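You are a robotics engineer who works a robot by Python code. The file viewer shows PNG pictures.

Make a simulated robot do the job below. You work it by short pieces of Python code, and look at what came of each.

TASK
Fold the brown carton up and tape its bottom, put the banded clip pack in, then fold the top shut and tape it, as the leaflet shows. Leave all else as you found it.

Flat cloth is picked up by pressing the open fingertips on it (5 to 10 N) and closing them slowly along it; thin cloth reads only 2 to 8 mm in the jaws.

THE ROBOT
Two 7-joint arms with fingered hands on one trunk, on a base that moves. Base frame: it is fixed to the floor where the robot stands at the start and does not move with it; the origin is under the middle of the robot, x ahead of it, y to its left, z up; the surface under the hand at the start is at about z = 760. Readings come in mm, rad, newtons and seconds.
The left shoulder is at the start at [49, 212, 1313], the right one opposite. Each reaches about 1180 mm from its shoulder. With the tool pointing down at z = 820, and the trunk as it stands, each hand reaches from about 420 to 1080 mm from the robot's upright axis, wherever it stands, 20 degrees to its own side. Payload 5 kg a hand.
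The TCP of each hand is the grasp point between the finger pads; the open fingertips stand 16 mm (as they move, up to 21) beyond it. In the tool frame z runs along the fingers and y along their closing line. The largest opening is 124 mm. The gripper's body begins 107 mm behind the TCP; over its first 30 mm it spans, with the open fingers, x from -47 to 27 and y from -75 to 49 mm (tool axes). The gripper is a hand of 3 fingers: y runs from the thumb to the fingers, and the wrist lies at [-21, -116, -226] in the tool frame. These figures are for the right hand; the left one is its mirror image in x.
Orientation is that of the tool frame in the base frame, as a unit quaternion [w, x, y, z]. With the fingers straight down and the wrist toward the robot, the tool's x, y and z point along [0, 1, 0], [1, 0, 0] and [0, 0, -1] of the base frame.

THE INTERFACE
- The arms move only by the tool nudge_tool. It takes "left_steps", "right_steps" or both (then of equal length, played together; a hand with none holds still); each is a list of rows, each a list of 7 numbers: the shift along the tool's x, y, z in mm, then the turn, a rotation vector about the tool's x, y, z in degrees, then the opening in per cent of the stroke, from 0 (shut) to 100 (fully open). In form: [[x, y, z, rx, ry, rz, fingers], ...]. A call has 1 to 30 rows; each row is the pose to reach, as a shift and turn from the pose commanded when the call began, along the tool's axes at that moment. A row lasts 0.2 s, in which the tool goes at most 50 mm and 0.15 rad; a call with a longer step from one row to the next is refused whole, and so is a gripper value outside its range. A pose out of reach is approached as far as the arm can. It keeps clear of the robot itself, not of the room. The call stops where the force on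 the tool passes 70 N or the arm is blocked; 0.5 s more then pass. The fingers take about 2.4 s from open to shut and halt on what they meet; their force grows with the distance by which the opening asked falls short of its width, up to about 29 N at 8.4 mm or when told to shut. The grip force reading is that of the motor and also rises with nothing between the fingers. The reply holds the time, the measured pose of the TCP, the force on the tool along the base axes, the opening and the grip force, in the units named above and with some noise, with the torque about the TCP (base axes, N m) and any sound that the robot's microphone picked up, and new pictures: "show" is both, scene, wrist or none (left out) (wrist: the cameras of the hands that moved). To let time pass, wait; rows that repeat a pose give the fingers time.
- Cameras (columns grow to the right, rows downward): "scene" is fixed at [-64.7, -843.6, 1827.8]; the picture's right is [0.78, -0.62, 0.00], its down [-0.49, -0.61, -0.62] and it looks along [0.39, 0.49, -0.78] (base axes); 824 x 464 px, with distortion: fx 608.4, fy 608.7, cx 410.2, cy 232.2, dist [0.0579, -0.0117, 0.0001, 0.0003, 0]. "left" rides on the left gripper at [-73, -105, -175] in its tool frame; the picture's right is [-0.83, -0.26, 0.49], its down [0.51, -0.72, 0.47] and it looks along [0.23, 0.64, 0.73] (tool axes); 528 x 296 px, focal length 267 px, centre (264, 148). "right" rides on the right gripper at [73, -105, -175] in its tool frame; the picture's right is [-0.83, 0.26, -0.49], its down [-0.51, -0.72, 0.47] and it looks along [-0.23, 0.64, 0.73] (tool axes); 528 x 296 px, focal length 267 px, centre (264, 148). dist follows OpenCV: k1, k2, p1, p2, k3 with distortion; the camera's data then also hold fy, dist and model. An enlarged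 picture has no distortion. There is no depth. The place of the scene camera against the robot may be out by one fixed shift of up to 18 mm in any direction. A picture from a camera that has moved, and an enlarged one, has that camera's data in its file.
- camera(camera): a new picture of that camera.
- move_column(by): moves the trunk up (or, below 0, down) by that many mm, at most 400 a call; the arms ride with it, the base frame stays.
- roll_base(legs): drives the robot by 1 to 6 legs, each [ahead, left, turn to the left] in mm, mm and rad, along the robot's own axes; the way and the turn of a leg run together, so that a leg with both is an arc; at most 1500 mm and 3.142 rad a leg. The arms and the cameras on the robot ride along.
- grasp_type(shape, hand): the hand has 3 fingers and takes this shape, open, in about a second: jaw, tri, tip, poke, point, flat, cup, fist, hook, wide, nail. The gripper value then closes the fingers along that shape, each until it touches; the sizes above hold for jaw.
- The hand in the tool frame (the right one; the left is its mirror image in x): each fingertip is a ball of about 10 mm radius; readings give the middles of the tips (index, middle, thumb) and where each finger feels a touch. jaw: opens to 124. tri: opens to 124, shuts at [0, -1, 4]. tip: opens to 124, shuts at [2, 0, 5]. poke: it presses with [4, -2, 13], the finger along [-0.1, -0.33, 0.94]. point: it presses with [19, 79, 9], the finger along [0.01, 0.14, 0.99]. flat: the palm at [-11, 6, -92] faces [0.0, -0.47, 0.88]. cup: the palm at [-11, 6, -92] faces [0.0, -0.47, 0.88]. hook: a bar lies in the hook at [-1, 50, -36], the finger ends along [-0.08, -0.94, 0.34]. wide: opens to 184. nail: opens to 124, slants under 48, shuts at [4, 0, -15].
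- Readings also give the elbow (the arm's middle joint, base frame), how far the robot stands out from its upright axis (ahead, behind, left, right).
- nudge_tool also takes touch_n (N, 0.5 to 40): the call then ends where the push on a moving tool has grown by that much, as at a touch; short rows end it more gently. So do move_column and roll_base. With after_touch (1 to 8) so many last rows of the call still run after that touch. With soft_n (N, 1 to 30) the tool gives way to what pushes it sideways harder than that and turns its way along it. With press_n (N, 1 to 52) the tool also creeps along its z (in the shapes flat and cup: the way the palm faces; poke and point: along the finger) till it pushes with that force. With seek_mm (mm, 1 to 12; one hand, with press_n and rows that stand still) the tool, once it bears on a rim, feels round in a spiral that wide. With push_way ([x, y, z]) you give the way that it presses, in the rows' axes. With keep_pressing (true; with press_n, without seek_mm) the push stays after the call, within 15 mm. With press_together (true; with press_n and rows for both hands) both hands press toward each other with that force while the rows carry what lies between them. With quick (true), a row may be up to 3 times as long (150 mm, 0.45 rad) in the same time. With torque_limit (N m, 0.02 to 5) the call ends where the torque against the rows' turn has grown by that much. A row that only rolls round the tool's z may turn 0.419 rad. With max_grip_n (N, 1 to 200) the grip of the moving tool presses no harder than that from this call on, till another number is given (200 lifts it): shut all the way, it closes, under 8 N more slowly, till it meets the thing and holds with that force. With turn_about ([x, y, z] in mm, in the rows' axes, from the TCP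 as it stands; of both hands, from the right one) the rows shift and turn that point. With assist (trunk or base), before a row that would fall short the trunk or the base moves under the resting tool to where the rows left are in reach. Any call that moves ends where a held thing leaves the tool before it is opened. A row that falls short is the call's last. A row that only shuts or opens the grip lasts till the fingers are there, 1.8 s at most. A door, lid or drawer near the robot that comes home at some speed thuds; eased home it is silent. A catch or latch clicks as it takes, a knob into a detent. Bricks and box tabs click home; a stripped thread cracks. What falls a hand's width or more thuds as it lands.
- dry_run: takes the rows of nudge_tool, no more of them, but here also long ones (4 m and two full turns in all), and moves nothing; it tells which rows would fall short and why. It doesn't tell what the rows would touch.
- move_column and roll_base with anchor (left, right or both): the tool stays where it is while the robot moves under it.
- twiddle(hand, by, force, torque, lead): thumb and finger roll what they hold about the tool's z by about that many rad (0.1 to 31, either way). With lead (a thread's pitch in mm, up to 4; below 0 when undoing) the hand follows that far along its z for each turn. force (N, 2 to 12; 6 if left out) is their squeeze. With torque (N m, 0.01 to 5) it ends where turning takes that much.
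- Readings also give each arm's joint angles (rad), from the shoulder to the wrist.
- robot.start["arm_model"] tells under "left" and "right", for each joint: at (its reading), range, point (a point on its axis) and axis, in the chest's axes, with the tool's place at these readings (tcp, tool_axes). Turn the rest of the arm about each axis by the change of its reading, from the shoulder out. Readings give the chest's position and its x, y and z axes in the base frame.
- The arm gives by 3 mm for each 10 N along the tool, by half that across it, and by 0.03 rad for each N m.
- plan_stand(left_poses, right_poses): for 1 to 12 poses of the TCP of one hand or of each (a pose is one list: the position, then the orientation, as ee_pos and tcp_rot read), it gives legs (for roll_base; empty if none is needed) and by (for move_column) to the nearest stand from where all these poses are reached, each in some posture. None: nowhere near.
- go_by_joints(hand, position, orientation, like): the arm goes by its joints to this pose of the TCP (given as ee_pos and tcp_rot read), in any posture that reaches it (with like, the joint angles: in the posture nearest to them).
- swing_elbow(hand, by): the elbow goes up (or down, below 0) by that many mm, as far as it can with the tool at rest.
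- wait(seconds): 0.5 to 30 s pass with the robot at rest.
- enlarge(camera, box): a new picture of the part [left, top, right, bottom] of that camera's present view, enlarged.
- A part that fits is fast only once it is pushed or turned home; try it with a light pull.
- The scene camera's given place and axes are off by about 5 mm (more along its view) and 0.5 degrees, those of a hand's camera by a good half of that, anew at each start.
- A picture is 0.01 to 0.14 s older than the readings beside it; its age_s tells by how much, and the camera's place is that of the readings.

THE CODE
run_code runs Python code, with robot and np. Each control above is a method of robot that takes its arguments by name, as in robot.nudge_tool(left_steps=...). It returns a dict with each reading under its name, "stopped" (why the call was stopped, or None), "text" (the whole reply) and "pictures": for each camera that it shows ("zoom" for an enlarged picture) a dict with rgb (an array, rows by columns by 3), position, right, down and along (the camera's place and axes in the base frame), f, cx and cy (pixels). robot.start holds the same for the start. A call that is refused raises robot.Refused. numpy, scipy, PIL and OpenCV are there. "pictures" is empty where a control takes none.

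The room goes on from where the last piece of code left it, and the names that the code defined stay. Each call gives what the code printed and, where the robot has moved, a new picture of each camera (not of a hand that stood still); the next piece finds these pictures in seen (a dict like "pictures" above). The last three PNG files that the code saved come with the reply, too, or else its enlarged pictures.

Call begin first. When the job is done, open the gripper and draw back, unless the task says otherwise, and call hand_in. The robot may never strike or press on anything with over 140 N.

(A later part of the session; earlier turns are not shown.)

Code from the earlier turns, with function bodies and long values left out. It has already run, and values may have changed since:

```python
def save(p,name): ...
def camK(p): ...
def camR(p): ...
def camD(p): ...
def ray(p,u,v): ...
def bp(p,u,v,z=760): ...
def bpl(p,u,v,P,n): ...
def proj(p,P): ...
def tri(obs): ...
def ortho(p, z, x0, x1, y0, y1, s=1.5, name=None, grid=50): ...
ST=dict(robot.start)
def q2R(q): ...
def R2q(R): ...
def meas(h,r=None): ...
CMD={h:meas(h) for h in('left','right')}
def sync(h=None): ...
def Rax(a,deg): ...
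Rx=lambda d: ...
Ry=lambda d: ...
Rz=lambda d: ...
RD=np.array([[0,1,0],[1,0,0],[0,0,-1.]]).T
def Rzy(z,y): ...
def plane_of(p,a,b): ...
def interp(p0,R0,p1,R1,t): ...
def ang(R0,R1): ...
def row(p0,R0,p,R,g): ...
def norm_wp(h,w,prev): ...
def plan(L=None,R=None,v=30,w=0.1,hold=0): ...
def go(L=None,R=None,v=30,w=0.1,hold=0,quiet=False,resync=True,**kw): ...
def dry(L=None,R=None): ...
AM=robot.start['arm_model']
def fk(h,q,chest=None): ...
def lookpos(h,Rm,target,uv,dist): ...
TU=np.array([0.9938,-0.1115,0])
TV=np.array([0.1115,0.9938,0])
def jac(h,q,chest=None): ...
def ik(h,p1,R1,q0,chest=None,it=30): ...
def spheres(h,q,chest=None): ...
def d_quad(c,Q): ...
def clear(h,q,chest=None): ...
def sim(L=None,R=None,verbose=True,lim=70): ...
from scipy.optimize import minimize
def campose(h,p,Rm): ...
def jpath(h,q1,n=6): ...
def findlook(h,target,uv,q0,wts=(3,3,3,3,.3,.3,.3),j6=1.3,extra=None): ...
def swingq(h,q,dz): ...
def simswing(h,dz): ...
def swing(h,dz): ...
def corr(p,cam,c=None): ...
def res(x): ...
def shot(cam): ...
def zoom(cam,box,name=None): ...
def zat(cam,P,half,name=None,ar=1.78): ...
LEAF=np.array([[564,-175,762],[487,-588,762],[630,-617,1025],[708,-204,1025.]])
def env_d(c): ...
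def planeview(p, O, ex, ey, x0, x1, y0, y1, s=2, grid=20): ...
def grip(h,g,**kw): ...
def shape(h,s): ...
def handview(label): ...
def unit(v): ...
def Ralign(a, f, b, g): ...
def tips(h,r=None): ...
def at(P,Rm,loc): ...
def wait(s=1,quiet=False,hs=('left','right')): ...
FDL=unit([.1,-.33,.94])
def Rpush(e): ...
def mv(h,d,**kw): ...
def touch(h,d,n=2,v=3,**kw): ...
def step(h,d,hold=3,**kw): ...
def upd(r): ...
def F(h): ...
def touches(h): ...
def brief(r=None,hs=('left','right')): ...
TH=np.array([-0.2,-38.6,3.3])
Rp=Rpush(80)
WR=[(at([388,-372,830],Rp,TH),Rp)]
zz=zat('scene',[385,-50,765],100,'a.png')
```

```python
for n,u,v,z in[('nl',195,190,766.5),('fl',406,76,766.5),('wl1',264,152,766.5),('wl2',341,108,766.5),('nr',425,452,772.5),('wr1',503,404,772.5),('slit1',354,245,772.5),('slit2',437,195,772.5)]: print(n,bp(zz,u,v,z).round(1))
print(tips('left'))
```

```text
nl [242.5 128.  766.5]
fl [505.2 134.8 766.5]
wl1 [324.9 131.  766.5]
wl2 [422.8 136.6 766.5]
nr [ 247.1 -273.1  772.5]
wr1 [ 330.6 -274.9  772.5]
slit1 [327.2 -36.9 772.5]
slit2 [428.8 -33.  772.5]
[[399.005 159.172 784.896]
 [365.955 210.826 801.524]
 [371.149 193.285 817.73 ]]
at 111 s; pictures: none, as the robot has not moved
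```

```python
mv('left',np.array([371,145,778])-tips('left')[0],quiet=True,hold=2)
for i in range(12):
    r=step('left',[0,0,-1.5],hold=2)
    if F('left')[2]>4: break
print(tips('left')[0].round(1),F('left'),touches('left'))
mv('right',np.array([386,-290,774.5])-tips('right')[2],quiet=True,hold=2)
for i in range(14):
    r=step('right',[0,1.5,0],hold=2);print(tips('right')[2].round(1),F('right'),F('left'),touches('right'),ST['right_width'])
    if F('right')[1]<-9: break
print(touches('left'))
```

```text
[370.8 144.7 771.7] [ 0.65 -0.1   7.31] [[377.0, 143.8, 761.4], None, None]
[ 387.4 -289.   776.6] [-0.08  0.32 -0.15] [ 0.6  -0.58  6.58] None 55.5
[ 387.1 -287.1  775.8] [-0.04 -0.01 -0.12] [1.68 0.75 6.59] None 55.5
[ 386.3 -285.   776.2] [-0.2   0.22 -0.04] [-0.96 -0.64  3.43] None 55.5
[ 387.  -283.6  776.2] [ 0.17 -0.27  0.13] [-0.27 -1.47  5.56] [None, None, [385.4, -274.7, 774.5]] 55.5
[ 385.8 -285.3  774.5] [ 0.04 -0.39  0.32] [-2.18 -0.83  6.41] [None, None, [385.1, -274.6, 772.5]] 55.5
[ 385.2 -282.8  773.8] [-0.19 -0.51  0.4 ] [-1.82 -0.54  6.34] [None, None, [385.5, -273.3, 772.8]] 54.6
[ 387.1 -282.3  774.2] [ 0.08 -1.14  0.09] [-1.19  0.77  7.24] [None, None, [387.1, -271.0, 773.1]] 55.6
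[ 387.5 -281.4  773.5] [ 0.03 -1.47 -0.02] [1.15 1.26 6.52] [None, None, [387.0, -272.4, 772.9]] 55.7
[ 386.8 -279.2  773.9] [ 0.43 -3.79  0.58] [-0.24  1.28  5.57] [None, None, [386.7, -269.8, 773.6]] 55.7
[ 386.1 -278.7  774.7] [ 0.22 -5.36  0.55] [-1.45  2.57  5.78] [None, None, [384.9, -269.1, 774.1]] 55.9
[ 386.6 -278.   775.1] [-0.07 -6.24  0.47] [-1.63  3.93  5.69] [None, None, [386.0, -268.7, 774.6]] 55.5
[ 386.6 -277.7  775.2] [-0.1  -7.89  1.29] [-1.68  5.27  6.81] [None, None, [386.9, -268.0, 774.8]] 54.9
[ 387.5 -275.1  775.7] [ 0.1  -8.65 -0.21] [-0.73  6.45  6.38] [None, None, [387.5, -266.2, 773.7]] 56.1
[ 386.2 -273.9  773.2] [  0.53 -11.31   1.64] [1.68 9.01 6.14] [None, None, [386.5, -266.3, 772.2]] 55.7
[[377.1, 143.1, 765.9], None, None]
at 131 s; pictures: scene, right, left
```

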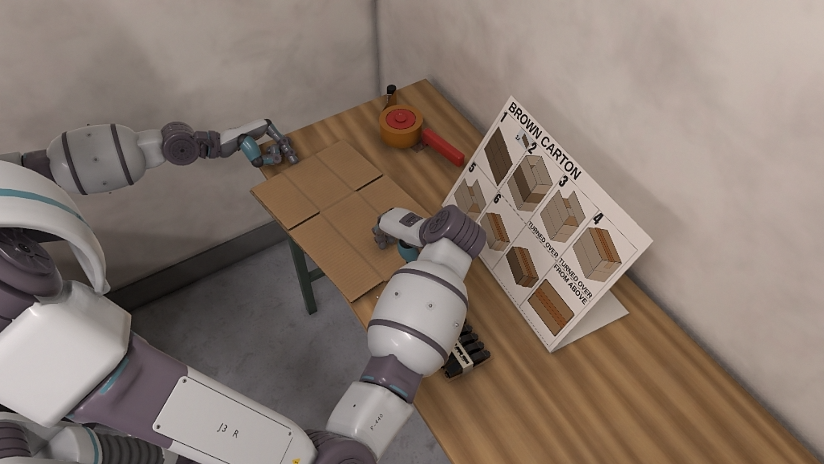

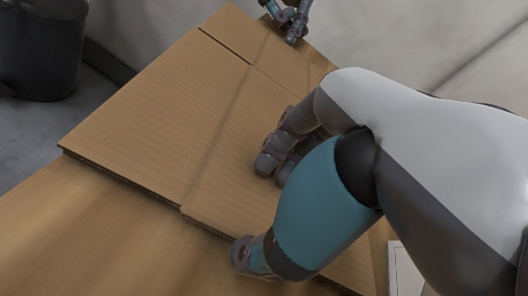

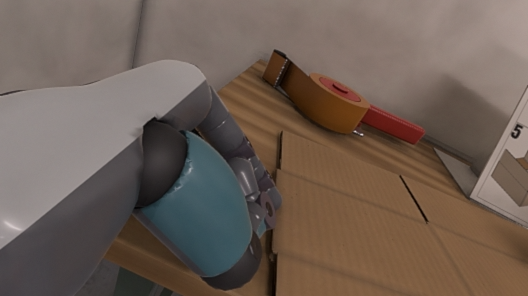

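```python
for i in range(5):
    r=step('right',[0,0.5,4],hold=2);print(tips('right')[2].round(1),F('right'),F('left'),touches('right'),ST['right_width'])
zz=zat('scene',[330,-70,770],90,'a.png')
```

```text
[ 386.7 -273.5  776.1] [  0.19 -12.39  -0.48] [ 2.21 12.1   5.51] [None, None, [386.9, -265.3, 775.7]] 54.9
[ 387.5 -272.7  780. ] [  0.57 -13.33  -0.48] [ 2.03 11.04  8.48] [None, None, [387.0, -265.1, 777.5]] 54.4
[ 386.7 -263.8  788.3] [-0.21 -0.78  0.82] [0.21 1.75 2.01] [None, None, [380.7, -266.8, 774.2]] 53.1
[ 387.  -268.9  789.7] [-0.47  0.17  0.11] [-0.41  0.38  2.13] None 56.0
[ 386.1 -265.4  793.9] [0.11 0.26 0.02] [0.42 0.08 1.98] None 55.7
at 135 s; pictures: scene, right, left, a.png
```

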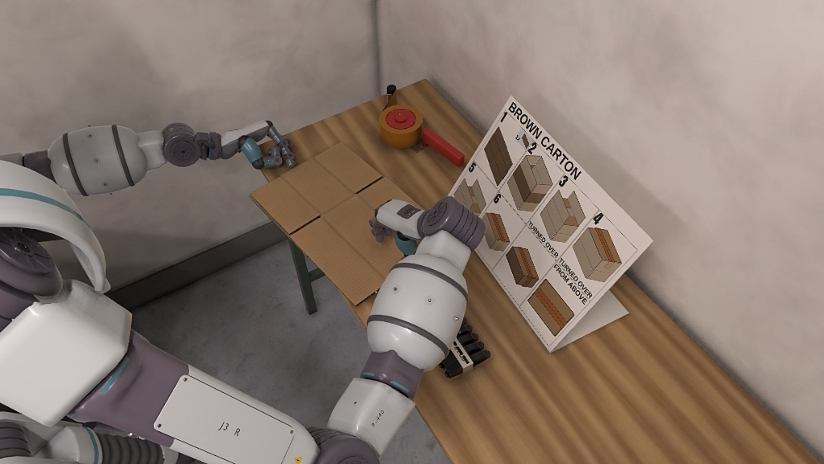

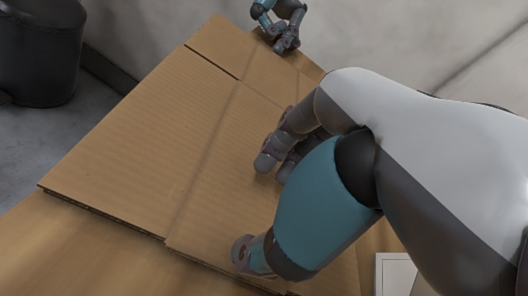

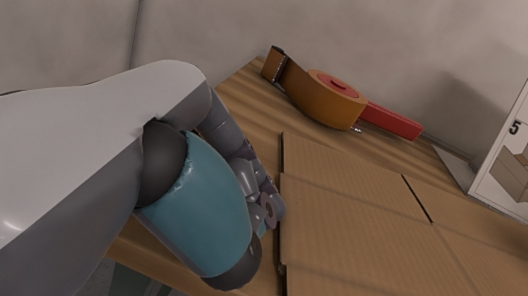

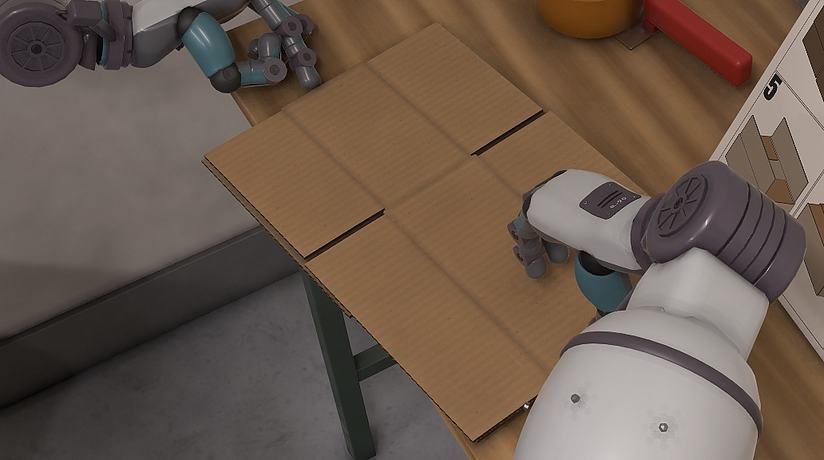

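```python
for n,u,v,z in[('nl',204,156,766.5),('fl',437,24,766.5),('wl1',283,108,766.5),('wl2',365,62,766.5),('nr',474,440,772.5),('slit1',384,212,772.5),('slit2',474,154,772.5),('slitf',545,111,772.5)]: print(n,bp(zz,u,v,z).round(1))
Rq=Ry(10)@RD;FG=np.array([-3.5,71,4])
WR=[([388,-240,860],Rpush(80),100),(at([545,-105,850],Rq,FG),Rq),(at([545,-105,790],Rq,FG),Rq)]
sim(L=(None,),R=WR,lim=120)
```

```text
nl [232.7 122.3 766.5]
fl [496.5 135.8 766.5]
wl1 [319.9 130.3 766.5]
wl2 [412.8 134.6 766.5]
nr [ 251.3 -278.   772.5]
slit1 [322.9 -38.5 772.5]
slit2 [424.2 -31.  772.5]
slitf [506.7 -27.6 772.5]
left rows 23 err 0.0 q [ 0.06  0.62 -0.12  1.85  0.88 -0.26  0.74] elbow [-264.  365.  928.] {'table': (22, 'palm', 22)}
right rows 23 err 0.0 q [ 0.87  0.18 -0.67  1.64  0.17 -1.58  0.68] elbow [  75. -394.  919.] {'table': (92, 'knuckle', 22), 'leaf': (83, 'knuckle', 22)}
arm-arm (258, 'cam', 'cam', 22)
at 135 s; pictures: none, as the robot has not moved
```

```python
def tipto(h,i,P,**kw):
    kw.setdefault('quiet',True);kw.setdefault('hold',2)
    return mv(h,np.array(P,float)-tips(h)[i],**kw)
def pressdown(h,n,d=(0,0,-1.5),maxi=20,coarse=None):
    u=-unit(d)
    if coarse: touch(h,-u*coarse,3,v=3,quiet=True)
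    for i in range(maxi):
        r=step(h,d,hold=2)
        if F(h)@u>n: break
    print(h,'pressed',tips(h).round(1).tolist(),F(h),touches(h))
mv('left',[0,0,15],quiet=True);tipto('left',0,[362,124,783]);pressdown('left',6)
r=go(R=WR,hold=2);print(tips('right'))
r=touch('right',[0,0,-17],4,v=3);print(tips('right'))
```

```text
left pressed [[365.0, 122.9, 778.9], [333.1, 174.5, 795.6], [338.0, 158.0, 808.9]] [ 0.7  -0.59  6.82] [[371.9, 122.2, 767.5], None, None]
right p [ 474.  -102.2  804.6] z [-0.18 -0.01 -0.98] y [ 0.98  0.   -0.18] F [ 0.14  0.14 -0.64] T [-0.03, 0.02, 0.03] w 123.2 g 0.1 err [-1.8 -0.7 -1.7] touch None
[[ 539.446  -93.777  787.984]
 [ 543.518 -117.164  786.975]
 [ 401.919 -103.283  815.676]]
right p [ 475.1 -101.5  788. ] z [-0.17 -0.01 -0.98] y [ 0.98  0.   -0.17] F [-0.1 -0.6  1.3] T [-0.03, -0.09, -0.07] w 123.1 g 0.0 err [-0.7  0.  -1.3] touch [None, [545.9, -111.2, 759.4], None]
[[ 540.639  -93.076  771.753]
 [ 544.257 -117.366  770.447]
 [ 402.958 -102.584  798.67 ]]
at 147 s; pictures: scene, right, left
```

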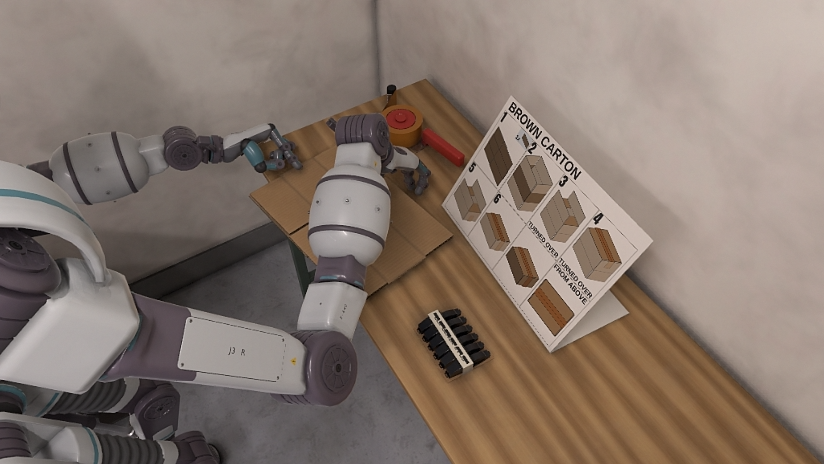

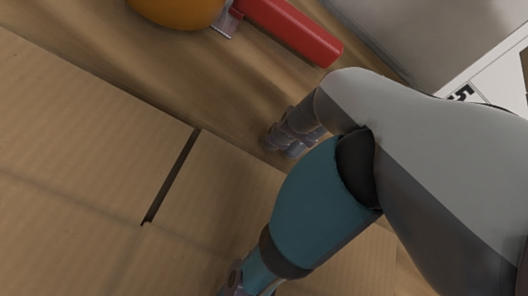

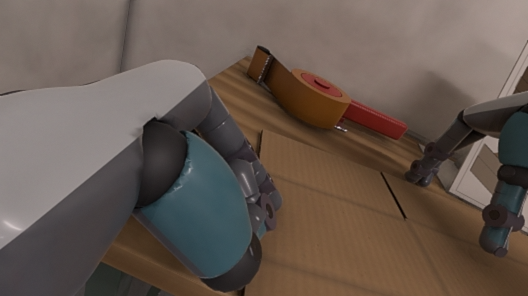

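```python
mv('right',[0,0,2],quiet=True)
r=touch('right',[-53,0,0],8,v=5,hold=2);print(tips('right'))
mv('right',[8,0,0],quiet=True);mv('right',[0,0,70],quiet=True)
WR=[([250,-330,880],Rz(10)@Ry(-30)@RD)];sim(R=WR);r=go(R=WR)
zz=zat('scene',[330,-70,770],100,'a.png')
```

```text
right p [ 423.  -101.1  790.9] z [-0.17 -0.   -0.98] y [ 0.98  0.   -0.17] F [ 1.92 -1.46  0.9 ] T [0.03, -0.09, -0.07] w 123.2 g 0.0 err [ 0.2  0.4 -0.4] touch [[484.7, -91.8, 771.8], None, None]
[[ 491.843  -93.544  774.795]
 [ 492.973 -116.147  773.579]
 [ 350.84  -101.985  801.467]]
right rows 12 err 0.1 q [ 0.01  0.96 -0.4   2.45 -0.35 -0.82  1.11] elbow [-251. -718. 1032.] {}
right p [ 249.3 -327.7  880.1] z [ 0.49  0.09 -0.87] y [0.85 0.16 0.5 ] F [-0.1 -1.  -1. ] T [0.05, 0.01, -0.01] w 122.7 g 0.0 err [-0.7  2.3  0.1] touch None
at 155 s; pictures: scene, right, a.png
```

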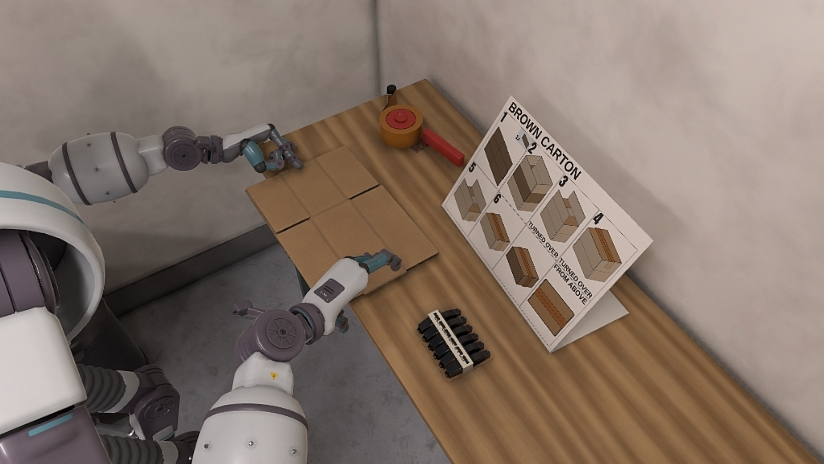

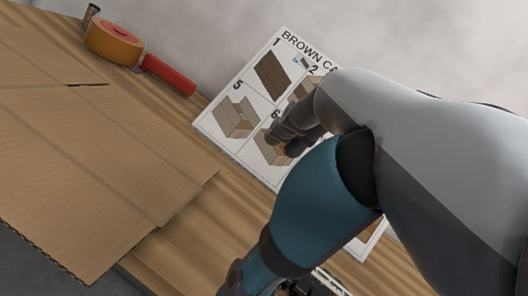

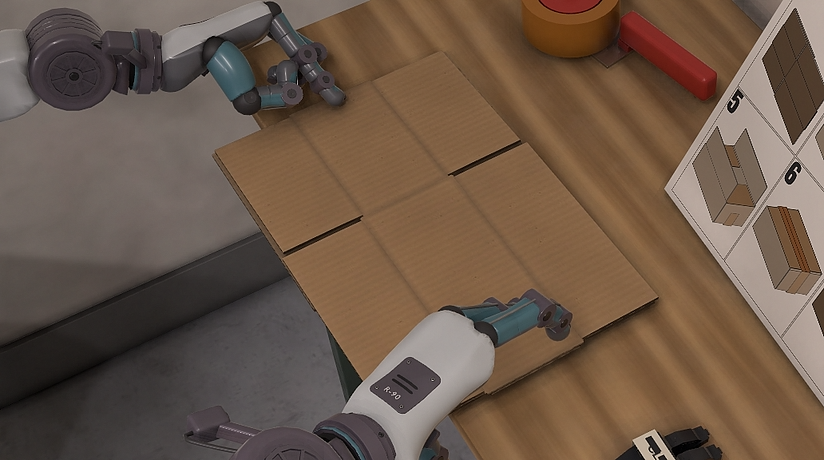

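```python
TU=unit(TU);TV=unit(TV);RT=np.array([TU,TV,[0,0,1.]]).T
def T(u,v,z): return RT@np.array([u,v,z],float)
def Ti(P): return np.array(P,float)@RT
for n,u,v,z in[('nl',214,150,766.5),('fl',442,50,766.5),('wl1',290,115,766.5),('wl2',371,81,766.5),('slitn',284,254,772.5),('slit1',362,218,772.5),('slit2',452,174,772.5),('slitf',524,141,772.5),('fr',658,297,772.5),('wr2',583,340,772.5),('wr1',488,392,772.5)]: print(n,Ti(bp(zz,u,v,z)).round(1))
P=corr(seen['right'],'right');print(Ti(bp(P,89,286,770)),Ti(bp(P,220,170,772)))
print(Ti(tips('left')),Ti(tips('right')))
```

```text
nl [216.8 169.4 766.5]
fl [482.7 177.6 766.5]
wl1 [302.8 174.2 766.5]
wl2 [396.4 175.1 766.5]
slitn [221.    3.4 772.5]
slit1 [303.7   4.8 772.5]
slit2 [405.    9.3 772.5]
slitf [488.5  10.5 772.5]
fr [ 495.8 -225.5  772.5]
wr2 [ 411.  -230.3  772.5]
wr1 [ 310.5 -233.8  772.5]
[ 226.618 -230.441  770.   ] [ 485.928 -225.007  772.   ]
[[351.65  163.424 778.615]
 [310.963 209.937 796.424]
 [317.666 194.615 810.57 ]] [[ 342.266 -270.602  911.292]
 [ 350.761 -293.632  911.491]
 [ 224.926 -316.559  842.066]]
at 155 s; pictures: none, as the robot has not moved
```

```python
rng=np.random.default_rng(0)
def body_d(c):
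    x,y,hd=ST['robot x, y, heading'];l=Rz(-np.degrees(hd))@(c-np.array([x,y,0]))
    zc=ST['chest position'][2]
    return np.linalg.norm([max(abs(l[0]+40)-190,0),max(abs(l[1])-170,0),max(l[2]-zc-50,0)])
def margin(h,q):
    rg=np.array(AM[h]['range']);return float(np.min(np.minimum(q-rg[:,0],rg[:,1]-q)))
def postures(h,p,Rm,n=40,show=6,chest=None):
    rg=np.array(AM[h]['range']);out=[]
    for i in range(n):
        q0=rng.uniform([-.3,.1,-1.2,1.0,-2.6,-1.6,-2.8],[1.3,1.1,1.2,2.2,2.6,1.6,2.8])
        q,e=ik(h,np.array(p,float),Rm,q0,chest,it=60)
        if e>2 or any(np.abs(q-o[1]).max()<.3 for o in out): continue
        cl=min(x[0] for k,x in clear(h,q,chest).items() if k in('wallL','wallB','leaf'))
        bd=min(body_d(c)-r for nme,c,r in spheres(h,q,chest) if nme!='upper')
        out.append((min(margin(h,q),.6)+min(cl,100)/200+min(bd,100)/200-0.1*abs(q[1]-.5),q,cl,bd))
    out.sort(key=lambda o:-o[0])
    for s,q,cl,bd in out[:show]: print(q.round(2).tolist(),'margin',round(margin(h,q),2),'elbow',fk(h,q,chest)[2][3].round(),'env',round(cl),'body',round(bd))
    return [o[1] for o in out]
def jcheck(h,q1,q0=None,n=15):
    q0=np.array(ST[h+'_joint angles'] if q0 is None else q0);best={};o='left' if h=='right' else 'right';so=spheres(o,ST[o+'_joint angles']);tc=[]
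    for t in np.linspace(0,1,n):
        q=q0+(np.array(q1)-q0)*t;c=clear(h,q)
        c['other']=min((np.linalg.norm(c1-c2)-r1-r2,n1) for n1,c1,r1 in spheres(h,q) for n2,c2,r2 in so)
        tc.append(Ti(fk(h,q)[0]).round())
        for k,x in c.items():
            if k not in best or x[0]<best[k][0]: best[k]=(round(x[0]),x[1],round(t,2))
    print({k:x for k,x in best.items() if x[0]<150});print('tcp(uvz)',[x.tolist() for x in tc[::2]])
Z=np.array([0,0,1.])
RU=Rzy(TU,-Z)
print(ST['right_joint angles'])
print('upside down');postures('right',at(T(235,-150,745),RU,[-3,45,5]),RU)
RL=Rzy(TU-0.1*Z,Z)
print('thumb low');postures('right',at(T(235,-150,745),RL,[0,-45,4]),RL);print()
```

```text
[0.014, 0.969, -0.408, 2.45, -0.339, -0.819, 1.11]
upside down
[0.92, 0.59, -1.75, 2.18, -0.42, -1.74, -1.38] margin 0.27 elbow [  35. -569.  960.] env 402 body 25
[0.39, 0.54, -1.18, 2.18, -0.66, -1.49, -1.79] margin 0.33 elbow [-153. -550.  887.] env 402 body -41
[0.09, 0.37, -0.85, 2.18, 2.38, 1.26, 1.09] margin 0.33 elbow [-280. -480.  865.] env 402 body -75
[-0.02, 0.26, -0.72, 2.18, -0.78, -1.15, -2.18] margin 0.33 elbow [-331. -434.  866.] env 402 body -82
[-0.25, -0.09, -0.44, 2.18, -0.77, -0.83, -2.56] margin 0.31 elbow [-429. -276.  901.] env 402 body -88
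[-0.31, -0.22, -0.37, 2.18, 2.42, 0.73, 0.42] margin 0.19 elbow [-444. -218.  923.] env 402 body -88
thumb low
[0.1, 0.39, -0.86, 1.71, 0.92, 1.3, -1.0] margin 0.71 elbow [-273. -491.  868.] env 398 body -75
[0.09, 0.38, -0.84, 1.71, -2.24, -1.29, 2.16] margin 0.62 elbow [-280. -486.  867.] env 398 body -75
[0.46, 0.55, -1.37, 1.71, -1.89, -1.64, 1.96] margin 0.36 elbow [-130. -553.  891.] env 398 body -39
[-0.1, 0.16, -0.52, 1.71, 0.56, 1.08, -0.74] margin 0.56 elbow [-363. -390.  869.] env 398 body -82
[-0.18, -0.04, -0.31, 1.71, 0.25, 0.99, -0.49] margin 0.36 elbow [-399. -304.  882.] env 398 body -82
[-0.17, 0.0, -0.35, 1.71, -2.83, -1.0, 2.59] margin 0.04 elbow [-394. -323.  879.] env 398 body -82
at 155 s; pictures: none, as the robot has not moved
```

```python
q0=np.array(ST['left_joint angles']);print(q0)
def findlook2(h,target,uv,q0,j6=1.5):
    rg=np.array(AM[h]['range']).copy();rg[5]=[-j6-.15,j6+.15];out=[]
    def f(q):
        p,Rm,pts,_=fk(h,q);c,Rc=campose(h,p,Rm);d=Rc.T@np.array([(uv[0]-264)/267,(uv[1]-148)/267,1.]);d/=np.linalg.norm(d)
        t=unit(np.array(target)-c);cl=min(min(x[0] for x in clear(h,q).values()),min(env_d(p).values())-90)
        occ=min(np.linalg.norm(np.cross(s-c,t))-r if (s-c)@t>0 else 200 for n,s,r in spheres(h,q) if n in('upper','elbow','fore'))
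        occ=min(occ,min(body_d(c+t*k) for k in(0,150,300,450,600)))
        return 100*np.sum((d-t)**2)+.3*np.sum((q-q0)**2)+(max(0,100-cl)/30)**2+(max(0,60-occ)/30)**2
    for i in range(5):
        s=minimize(f,np.clip(q0+rng.normal(0,[.3,.2,.3,.3,1.5,1,1.5]),rg[:,0]+.15,rg[:,1]-.15),bounds=[(a+.15,b-.15) for a,b in rg],options=dict(maxiter=40));out.append((s.fun,s.x))
    out.sort(key=lambda o:o[0]);return out
o=findlook2('left',[-800,50,300],(400,120),q0)
for f,q in o:
    p,Rm,pts,_=fk('left',q);print(round(f,2),q.round(2),p.round(),campose('left',p,Rm)[0].round(),pts[3].round())
```

```text
[ 0.049  0.553 -0.08   1.908  0.812 -0.325  0.761]
2.13 [-0.17  0.96 -0.83  1.68  1.56 -1.5   2.75] [-385.  143.  583.] [-219.  281.  570.] [-315.  466. 1042.]
2.14 [-0.26  0.96 -0.72  1.72  1.53 -1.5   2.77] [-384.  153.  590.] [-223.  296.  585.] [-334.  469. 1056.]
2.31 [-0.16  0.94 -0.81  1.41 -1.38  1.01  1.1 ] [-368.  239.  463.] [-314.  375.  621.] [-316.  461. 1035.]
4.58 [ 1.45  0.54  2.41  2.36 -1.53 -1.24  1.44] [-363.  300.  832.] [-379.  422. 1009.] [ 154.  358. 1113.]
6.9 [-0.79  2.42 -2.19  2.36 -2.51 -1.41  1.22] [-373.  366. 1241.] [-424.  468. 1424.] [ 106.  430. 1477.]
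at 155 s; pictures: none, as the robot has not moved
```

```python
q0=np.array(ST['right_joint angles'])
def env_d(c):
    u=c@TU;v=c@TV
    dt=np.linalg.norm([max(274-u,0),max(v-302,0),max(c[2]-760,0,700-c[2])])
    return {'wallL':608-v,'wallB':810-u,'table':dt,'leaf':d_quad(c,LEAF),'behind':np.hypot(max(u+580,0),max(-330-c[1],0))}
o=findlook2('right',[-850,0,300],(120,110),q0)+findlook2('right',[-850,0,300],(200,50),q0)
for f,q in o:
    p,Rm,pts,_=fk('right',q);print(round(f,2),q.round(2),p.round(),campose('right',p,Rm)[0].round(),pts[3].round())
```

```text
0.38 [-0.57  1.5  -1.05  2.34  0.01 -0.51  1.01] [-474. -434.  748.] [-412. -425.  955.] [-229. -808. 1258.]
0.62 [-0.83  1.68 -0.66  2.36  0.04 -0.22  0.59] [-378. -452.  756.] [-363. -500.  966.] [-148. -811. 1299.]
0.84 [-0.78  1.92 -0.68  2.14 -0.24  0.17  1.41] [-326. -577.  756.] [-266. -608.  962.] [ -50. -791. 1349.]
4.39 [-0.39  1.18 -0.98  2.36  0.4  -1.03  0.71] [-433. -347.  715.] [-347. -311.  910.] [-313. -765. 1145.]
4.39 [-0.34  1.25 -1.07  2.36  0.38 -0.94  0.75] [-436. -361.  718.] [-354. -329.  915.] [-289. -778. 1162.]
1.62 [-0.9   0.98 -0.03  1.94  1.37 -1.5   0.27] [-451. -497.  755.] [-250. -513.  833.] [-429. -731. 1192.]
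2.77 [-0.22  1.47 -0.62  1.69  2.37 -1.5   1.71] [-143. -545.  776.] [ -11. -711.  739.] [-201. -807. 1238.]
4.73 [-0.27  1.11 -0.97  2.36  0.75 -1.37  0.4 ] [-436. -357.  758.] [-310. -305.  926.] [-310. -748. 1105.]
7.3 [ 0.64  2.42  1.37  2.36 -2.24 -1.5   2.21] [-404. -104. 1530.] [-219.  -97. 1641.] [-296. -625. 1679.]
58.81 [ 2.61  2.42 -2.42  0.18 -2.12  1.5  -2.85] [-722. -804.  683.] [-592. -962.  754.] [-433. -669. 1072.]
at 155 s; pictures: none, as the robot has not moved
```

```python
qlook=np.array([-0.78,1.85,-0.68,2.14,-0.24,0.17,1.41]);jcheck('right',qlook)
def gj(h,q):
    p,Rm,_,_=fk(h,q)
    r=upd(robot.go_by_joints(hand=h,position=[float(x) for x in p],orientation=R2q(Rm),like=[float(x) for x in q]));sync(h);brief(r,(h,));print(r[h+'_joint angles']);return r
W=jpath('right',qlook,8);sim(R=W,lim=150);dry(R=W)
```

```text
{'table': (105, 'knuckle', np.float64(0.29))}
tcp(uvz) [[286.0, -299.0, 880.0], [221.0, -314.0, 811.0], [142.0, -339.0, 753.0], [54.0, -373.0, 712.0], [-38.0, -417.0, 690.0], [-129.0, -469.0, 691.0], [-212.0, -526.0, 712.0], [-280.0, -585.0, 752.0]]
right rows 32 err 0.0 q [-0.74  1.84 -0.7   2.14 -0.34  0.17  1.5 ] elbow [ -84. -800. 1337.] {'table': (102, 'knuckle', 7)}
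every row is in reach
right fingertips at the last pose, as now bent (base frame): [[-319.0, -491.0, 722.0], [-309.0, -507.0, 706.0], [-379.0, -603.0, 790.0]]
at 155 s; pictures: scene
```

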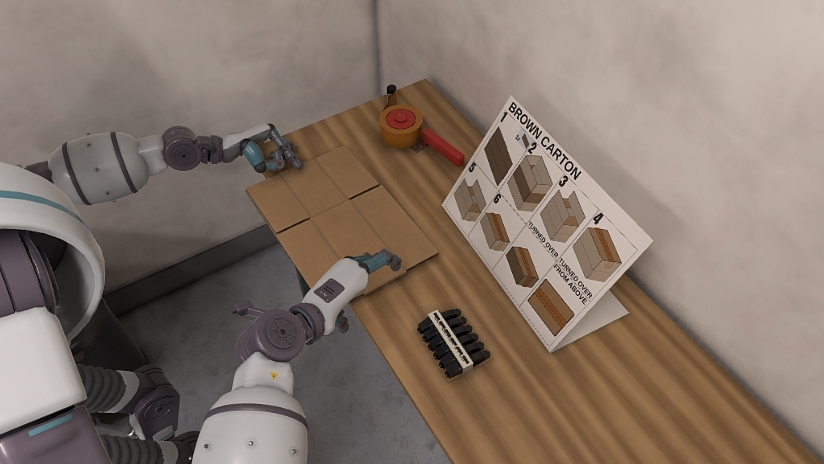

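```python
qret=np.array(ST['right_joint angles']);pret=CMD['right']
r=go(R=[(w[0]+[0,-15,20*(i<3)],w[1]) for i,w in enumerate(W)],v=30);Wlook=W
P=shot('right');ortho(P,0,-1800,200,-800,1000,0.3,'a.png',grid=200);print()
```

```text
right p [-345.9 -564.   753.7] z [-0.79  0.08 -0.61] y [ 0.46  0.73 -0.5 ] F [0.5 0.  0.1] T [-0.04, 0.0, 0.0] w 122.7 g 0.1 err [-2.   0.8  1.2] touch None
at 161 s; pictures: scene, right, a.png
```

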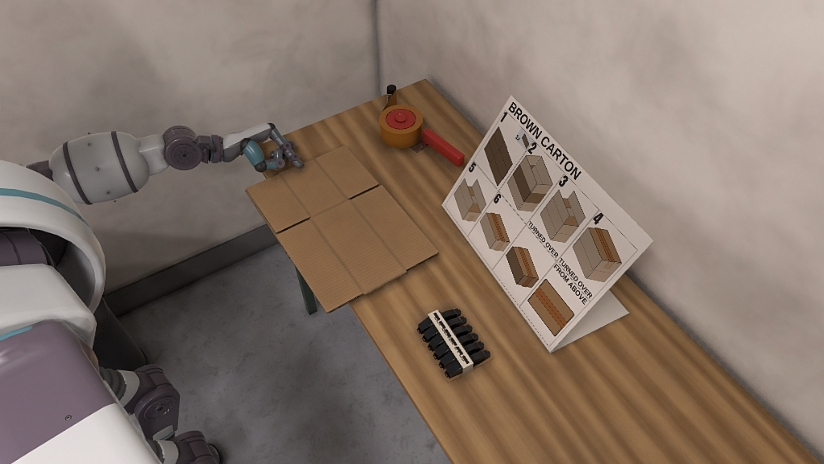

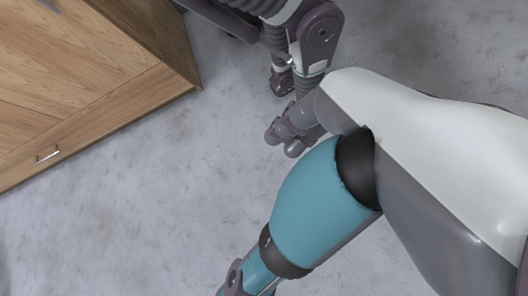

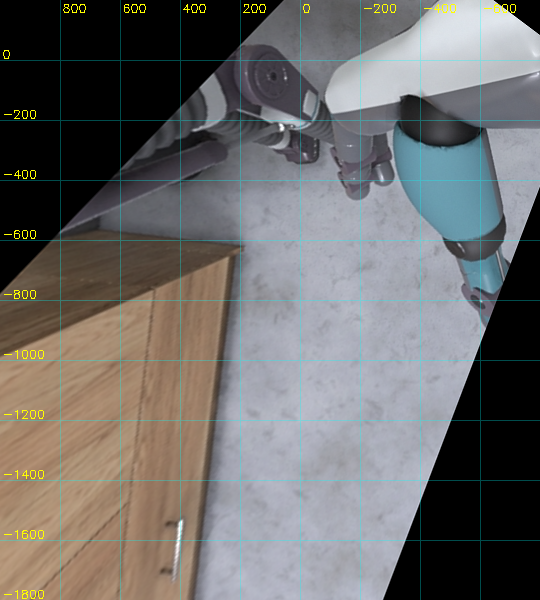

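```python
def env_d(c):
    u=c@TU;v=c@TV
    dt=np.linalg.norm([max(274-u,0),max(v-302,0),max(c[2]-760,0,700-c[2])])
    return {'wallL':608-v,'wallB':810-u,'table':dt,'leaf':d_quad(c,LEAF),'cab':np.hypot(max(u+620,0),max(105-v,0))}
_sph=spheres
def spheres(h,q,chest=None):
    out=_sph(h,q,chest);p,Rm,_,_=fk(h,q,chest)
    return out+[('tip',p+Rm@np.array(t),11) for t in ST[h+'_fingertips']]
def base_to(u,v,hd=-0.1117,**kw):
    x,y,h0=ST['robot x, y, heading'];d=Rz(-np.degrees(h0))@(T(u,v,0)-np.array([x,y,0]));dh=hd-h0
    legs=[[float(d[0]),float(d[1]),0]] if np.linalg.norm(d)>5 else []
    if abs(dh)>.01: legs.append([0,0,float(dh)])
    r=upd(robot.roll_base(legs=legs,**kw));sync();print('base',Ti([*r['robot x, y, heading'][:2],0]).round(),r['robot x, y, heading'],r['stopped'],r['chest position']);return r
mv('left',[0,0,90],quiet=True)
r=go(R=[(w[0]+[0,-15,20*(i<3)],w[1]) for i,w in list(enumerate(Wlook))[::-1][1:]]+[(pret[0]+[0,0,30],pret[1])],v=30)
base_to(-370,-100);brief()
```

```text
right p [ 252.  -329.3  910.6] z [ 0.49  0.08 -0.87] y [0.86 0.15 0.49] F [-0.1 -0.2 -0.2] T [-0.01, 0.05, -0.01] w 122.7 g 0.0 err [2.  0.7 0.6] touch None
base [-366.  -95.    0.] [-374.7, -53.4, -0.114] None [-347.9, -57.5, 1321.0]
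left p [249.9 121.7 862.7] z [ 0.35 -0.77 -0.53] y [0.93 0.33 0.14] F [ 0.5  1.2 -0.3] T [0.02, 0.0, 0.01] w 0.0 g 0.0 err [0. 0. 0.] touch None
right p [  84.6 -318.8  910.9] z [ 0.5   0.03 -0.87] y [0.87 0.05 0.5 ] F [0.8 0.3 0.1] T [-0.01, 0.0, 0.0] w 122.7 g 0.2 err [0. 0. 0.] touch None
at 171 s; pictures: scene, right, left
```

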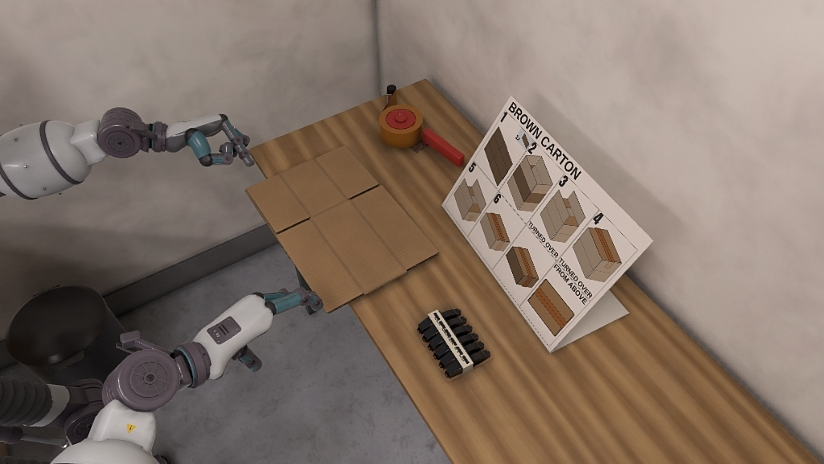

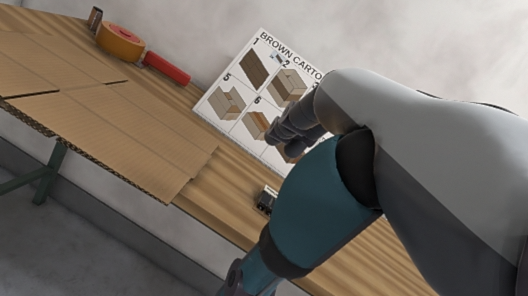

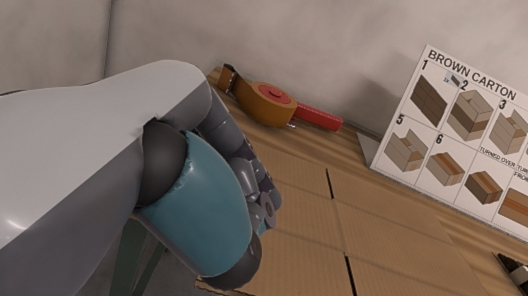

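```python
P=corr(seen['right'],'right');print(proj(P,[[564.4,-174.9,764.9],[707.6,-203.9,1025.1]]));P=corr(seen['left'],'left');print(proj(P,[[564.4,-174.9,764.9],[707.6,-203.9,1025.1]]))
PKL=np.array([-4.2,1.2,4.2])
def dirT(yaw,pitch):  # yaw left of +u, pitch down
    a,b=np.radians([yaw,pitch]);return RT@np.array([np.cos(a)*np.cos(b),np.sin(a)*np.cos(b),-np.sin(b)])
Rf2=Ralign(FDL,dirT(-70,50),[0,1,0],dirT(10,0))
WL=[(at(T(330,45,820),Rf2,PKL),Rf2),(at(T(330,45,790),Rf2,PKL),Rf2)]
RL=Rzy(dirT(25,10),Z);THO=np.array([0,-72.3,2.3])
WR=[(at(T(150,-220,800),RL,THO),RL),(at(T(170,-190,735),RL,THO),RL),(at(T(238,-160,735),RL,THO),RL)]
sim(L=WL,R=WR,lim=100);dry(R=WR)
```

```text
[[191.736 110.719]
 [260.751  27.975]]
[[368.505 165.374]
 [426.916  42.965]]
left rows 16 err 0.1 q [ 0.24  0.2  -0.11  1.85  0.28 -0.46  0.74] elbow [-305.  244.  844.] {'table': (20, 'tip', 15)}
right rows 16 err 0.2 q [ 0.12 -0.18  0.12  1.63 -0.85  0.86  0.78] elbow [-410. -179.  847.] {'table': (25, 'tip', 15)}
arm-arm (188, 'cam', 'tip', 14)
every row is in reach
right fingertips at the last pose, as now bent (base frame): [[240.0, -168.0, 876.0], [249.0, -191.0, 877.0], [217.0, -185.0, 734.0]]
at 171 s; pictures: scene
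```

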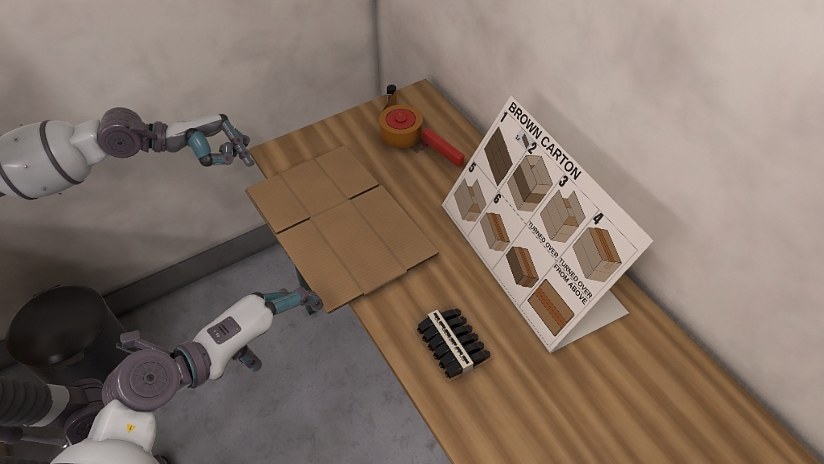

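```python
RL=Rzy(dirT(25,12),Z+0.45*TV)
WR=[(at(T(150,-230,800),RL,THO),RL),(at(T(170,-190,735),RL,THO),RL),(at(T(238,-160,735),RL,THO),RL)]
sim(L=WL,R=WR,lim=100);print(Ti(ST['right_elbow']),ST['right_joint angles'])
q=swingq('right',ST['right_joint angles'],80)[-1];print(q)
```

```text
left rows 18 err 0.1 q [ 0.24  0.2  -0.11  1.85  0.28 -0.46  0.74] elbow [-305.  244.  844.] {'table': (20, 'tip', 17)}
right rows 18 err 0.2 q [ 0.12 -0.04  0.    1.67 -0.95  0.85  0.6 ] elbow [-418. -241.  840.] {'table': (25, 'tip', 17)}
arm-arm (141, 'cam', 'tip', 16)
[-379.35  -695.231 1038.8  ] [0.021, 0.979, -0.367, 2.505, -0.264, -0.871, 1.065]
[ 0.021  0.979 -0.367  2.505 -0.264 -0.871  1.065]
at 171 s; pictures: none, as the robot has not moved
```

```python
Qs=postures('right',WR[1][0],RL,n=50,show=8)
print();RU=Rzy(dirT(15,0),-Z+0.3*TV);Qu=postures('right',at(T(170,-190,735),RU,[-3,45,5]),RU,n=50,show=8)
```

```text
[0.32, 0.73, -0.87, 1.77, 0.66, 0.77, -0.61] margin 0.74 elbow [-370. -567.  938.] env 393 body 112
[0.61, 0.84, -1.28, 1.77, 0.99, 0.95, -0.83] margin 0.74 elbow [-290. -612.  984.] env 393 body 140
[0.45, 0.79, -1.06, 1.77, -2.3, -0.85, 2.41] margin 0.56 elbow [-332. -593.  960.] env 393 body 126
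[0.14, 0.56, -0.56, 1.77, 0.24, 0.66, -0.28] margin 0.74 elbow [-432. -500.  901.] env 393 body 80
[0.05, 0.39, -0.35, 1.77, -0.17, 0.66, 0.04] margin 0.74 elbow [-467. -430.  877.] env 393 body 52
[0.25, 0.67, -0.75, 1.77, -2.62, -0.72, 2.64] margin 0.24 elbow [-394. -546.  924.] env 393 body 101
[-0.01, 0.11, -0.08, 1.77, -0.72, 0.79, 0.47] margin 0.51 elbow [-489. -305.  855.] env 393 body -6
[-0.01, 0.08, -0.05, 1.77, 2.37, -0.82, -2.64] margin 0.36 elbow [-488. -291.  854.] env 393 body -14

[1.2, 0.92, -1.9, 2.15, -0.45, -0.92, -1.14] margin 0.37 elbow [-163. -653. 1098.] env 393 body 120
[0.84, 0.94, -1.48, 2.15, -0.38, -0.83, -1.42] margin 0.37 elbow [-245. -651. 1044.] env 393 body 119
[0.43, 0.85, -0.98, 2.15, -0.23, -0.74, -1.82] margin 0.37 elbow [-343. -612.  979.] env 393 body 97
[1.38, 0.86, -2.12, 2.15, 2.67, 0.98, 2.15] margin 0.2 elbow [-115. -643. 1129.] env 393 body 120
[0.15, 0.64, -0.61, 2.15, -0.02, -0.7, -2.29] margin 0.37 elbow [-430. -534.  921.] env 393 body 59
[0.84, 0.94, -1.47, 2.15, 2.76, 0.83, 1.72] margin 0.1 elbow [-245. -651. 1043.] env 393 body 119
[-0.04, 0.26, -0.25, 2.15, 0.28, -0.76, -2.96] margin 0.04 elbow [-507. -369.  871.] env 393 body -6
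[-0.07, 0.14, -0.17, 2.15, -2.79, 0.8, 0.0] margin 0.07 elbow [-516. -315.  865.] env 393 body -24
at 171 s; pictures: none, as the robot has not moved
```

```python
OBST={'carton':([215,-236,760],[497,178,774]),'pack':([345,-485,760],[460,-345,792]),'gun':([555,5,760],[690,270,820])}
def env_d(c):
    t=Ti(c);u,v=t[:2]
    dt=np.linalg.norm([max(274-u,0),max(v-302,0),max(c[2]-760,0,680-c[2])])
    o={'wallL':608-v,'wallB':810-u,'table':dt,'leaf':d_quad(c,LEAF),'cab':np.hypot(max(u+620,0),max(105-v,0))}
    for k,(a,b) in OBST.items(): o[k]=np.linalg.norm(np.maximum(np.maximum(np.array(a)-t,t-np.array(b)),0))
    return o
pp=at(T(130,-210,745),RL,THO);q,e=ik('right',pp,RL,Qs[0]);print(q,e);jcheck('right',q)
```

```text
[ 0.243  0.793 -0.85   1.849  0.674  0.8   -0.636] 0.012009652644393251
{'table': (133, 'tip', np.float64(1.0)), 'carton': (75, 'tip', np.float64(1.0))}
tcp(uvz) [[119.0, -307.0, 911.0], [110.0, -260.0, 866.0], [101.0, -218.0, 836.0], [94.0, -183.0, 819.0], [94.0, -159.0, 813.0], [100.0, -150.0, 813.0], [113.0, -157.0, 813.0], [129.0, -181.0, 811.0]]
at 171 s; pictures: none, as the robot has not moved
```

```python
gj('right',q)
WR=[(at(T(170,-190,735),RL,THO),RL),(at(T(238,-160,735),RL,THO),RL)]
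sim(L=WL,R=WR,lim=60);r=go(L=WL,R=WR,hold=2);print(Ti(tips('left')),Ti(tips('right')))
pressdown('left',10,coarse=14)
```

```text
Traceback (most recent call last):
  File "code63", line 1, in <module>
    gj('right',q)
    ~~^^^^^^^^^^^
  File "code56", line 4, in gj
    r=upd(robot.go_by_joints(hand=h,position=[float(x) for x in p],orientation=R2q(Rm),like=[float(x) for x in q]));sync(h);brief(r,(h,));print(r[h+'_joint angles']);return r
          ~~~~~~~~~~~~~~~~~~^^^^^^^^^^^^^^^^^^^^^^^^^^^^^^^^^^^^^^^^^^^^^^^^^^^^^^^^^^^^^^^^^^^^^^^^^^^^^^^^^^^^^^
Refused: it found no way there; nothing moved
at 171 s; pictures: scene
```

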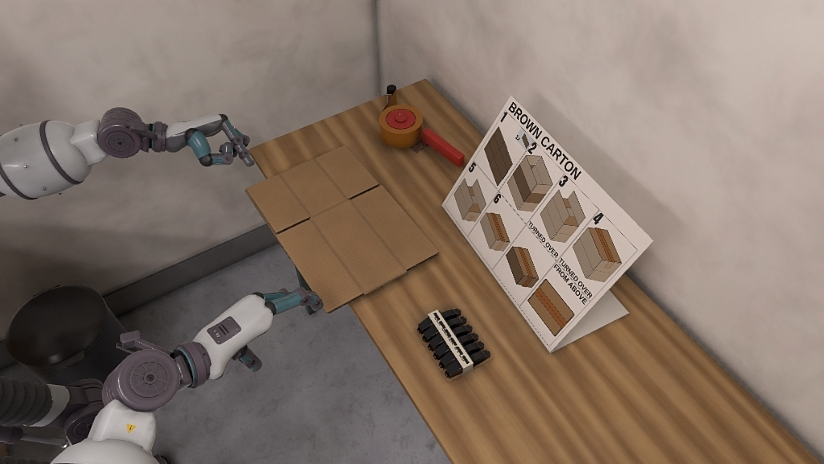

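```python
W=jpath('right',q,8);sim(R=W,lim=100);dry(R=W)
```

```text
right rows 19 err 0.0 q [-0.08  0.29 -0.18  1.85 -0.43  0.72  0.26] elbow [-524. -383.  880.] {'carton': (75, 'tip', 18)}
every row is in reach
right fingertips at the last pose, as now bent (base frame): [[113.0, -155.0, 872.0], [122.0, -175.0, 881.0], [105.0, -223.0, 745.0]]
at 171 s; pictures: scene
```

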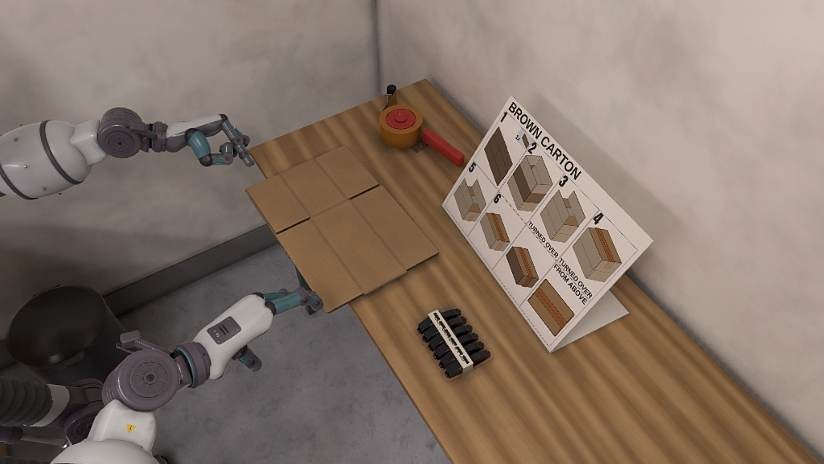

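```python
r=go(R=W);swing('right',70);sync('right')
WR=[(at(T(170,-190,735),RL,THO),RL),(at(T(238,-160,735),RL,THO),RL)]
sim(L=WL,R=WR,lim=60);r=go(L=WL,R=WR,hold=2);print(Ti(tips('left')),Ti(tips('right')))
pressdown('left',10,coarse=14)
```

```text
right p [ 108.9 -193.8  812.4] z [ 0.93  0.31 -0.21] y [0.07 0.41 0.91] F [-0.2  0.7 -0.2] T [0.03, -0.01, 0.0] w 122.7 g 0.1 err [0.6 0.2 1.3] touch None
right elbow [-421.1, -575.3, 947.7] [0.178, 0.75, -0.757, 1.855, 0.585, 0.757, -0.569] None
left rows 9 err 0.1 q [ 0.23  0.21 -0.11  1.86  0.28 -0.46  0.74] elbow [-305.  245.  843.] {'table': (20, 'tip', 8), 'carton': (6, 'tip', 8)}
right rows 9 err 0.1 q [ 0.4   0.6  -0.81  1.67  0.56  0.68 -0.5 ] elbow [-331. -524.  907.] {'table': (25, 'tip', 8), 'carton': (14, 'tip', 7)}
arm-arm (142, 'cam', 'tip', 8)
left p [328.6  11.6 789.2] z [ 0.47 -0.63 -0.62] y [0.88 0.33 0.33] F [ 0.36  0.3  -0.08] T [0.01, 0.0, 0.05] w 0.0 g 0.1 err [-1.3 -1.5 -0. ] touch None
right p [ 220.3 -155.   801. ] z [ 0.93  0.31 -0.2 ] y [0.06 0.41 0.91] F [ 0.64 -0.09 -0.07] T [-0.06, 0.03, -0.02] w 122.7 g 0.0 err [-0.9  1.3 -0.1] touch None
[[328.437  42.95  790.6  ]
 [291.439  87.891 814.796]
 [295.908  69.371 825.605]] [[ 236.718  -90.53   860.676]
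 [ 248.612 -109.478  870.779]
 [ 237.445 -159.773  734.67 ]]
STOPPED: stopped in row 5 (left hand): the force on the tool changed by as much as was asked; the commanded pose now lies on the row's line, as far along as th
left p [328.8  14.3 781.7] z [ 0.47 -0.63 -0.62] y [0.88 0.33 0.33] F [0.4 0.5 1.3] T [-0.01, -0.03, 0.0] w 0.0 g 0.0 err [-1.1  1.2  6.5] touch [[338.3, 9.1, 772.3], None, None]
left pressed [[332.8, 7.5, 782.1], [299.4, 56.7, 806.2], [301.3, 37.2, 817.0]] [-0.66 -1.35 13.8 ] [[339.8, 8.0, 772.1], None, None]
at 185 s; pictures: scene, right, left
```

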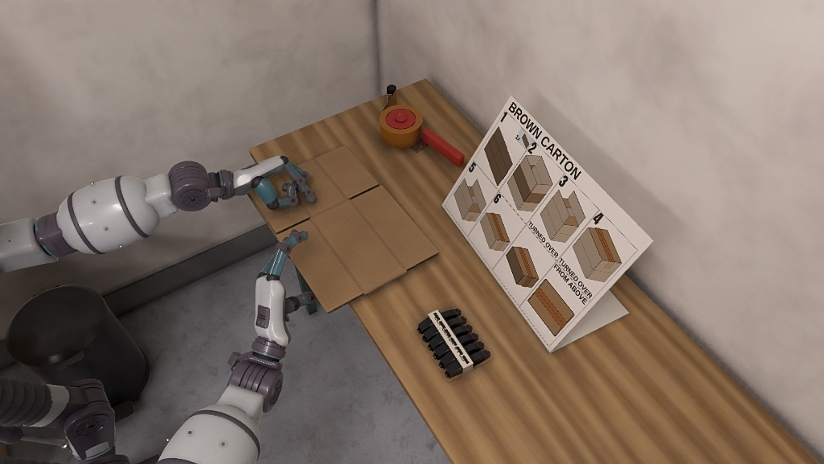

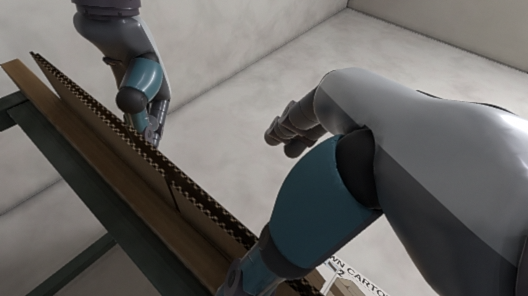

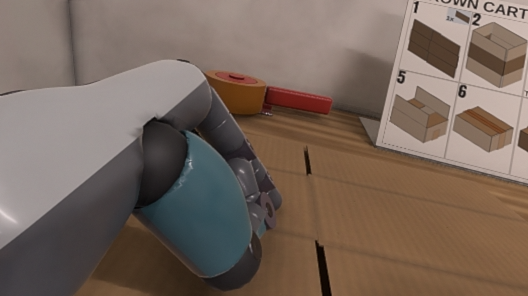

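```python
def flap_pt(phi,r=70,off=12.5,v=-160):
    a=np.radians(phi);return T(308-r*np.cos(a)-off*np.sin(a),v,765+r*np.sin(a)-off*np.cos(a))
for phi in(-4,0,5,10,20,30,40,50):
    r=go(R=(at(flap_pt(phi),RL,THO),),v=6,hold=3,quiet=True);t=touches('right')
    print(phi,Ti(tips('right')[2]).round(1),Ti(F('right')).round(2),Ti(F('left')).round(1),t and [x and Ti(x).round().tolist() for x in t])
    if np.linalg.norm(F('right'))>9: break
zz=zat('scene',T(300,-70,800),100,'a.png')
```

```text
-4 [ 238.9 -159.7  748.2] [ 0.12 -0.01 -0.39] [-0.3 -1.1 13.4] [None, None, [226.0, -164.0, 763.0]]
0 [ 237.4 -157.5  755.8] [ 0.28 -0.49 -2.53] [ 0.9  0.2 14.4] [None, None, [227.0, -163.0, 768.0]]
5 [ 235.9 -156.7  759.5] [ 0.89  0.39 -3.46] [-0.2 -0.7 13.6] [None, None, [225.0, -162.0, 771.0]]
10 [ 236.3 -159.6  763.6] [-0.47 -0.04 -5.13] [ 0.2 -0.5 14. ] [None, None, [227.0, -163.0, 776.0]]
20 [ 237.8 -157.6  778.1] [-0.06  0.3  -8.89] [-0.2 -0.7 20.9] [None, None, [227.0, -160.0, 790.0]]
30 [ 240.1 -158.2  787.2] [ -0.06   0.79 -11.52] [ 0.3 -1.4 27.7] [None, None, [231.0, -162.0, 799.0]]
at 194 s; pictures: scene, right, left, a.png
```

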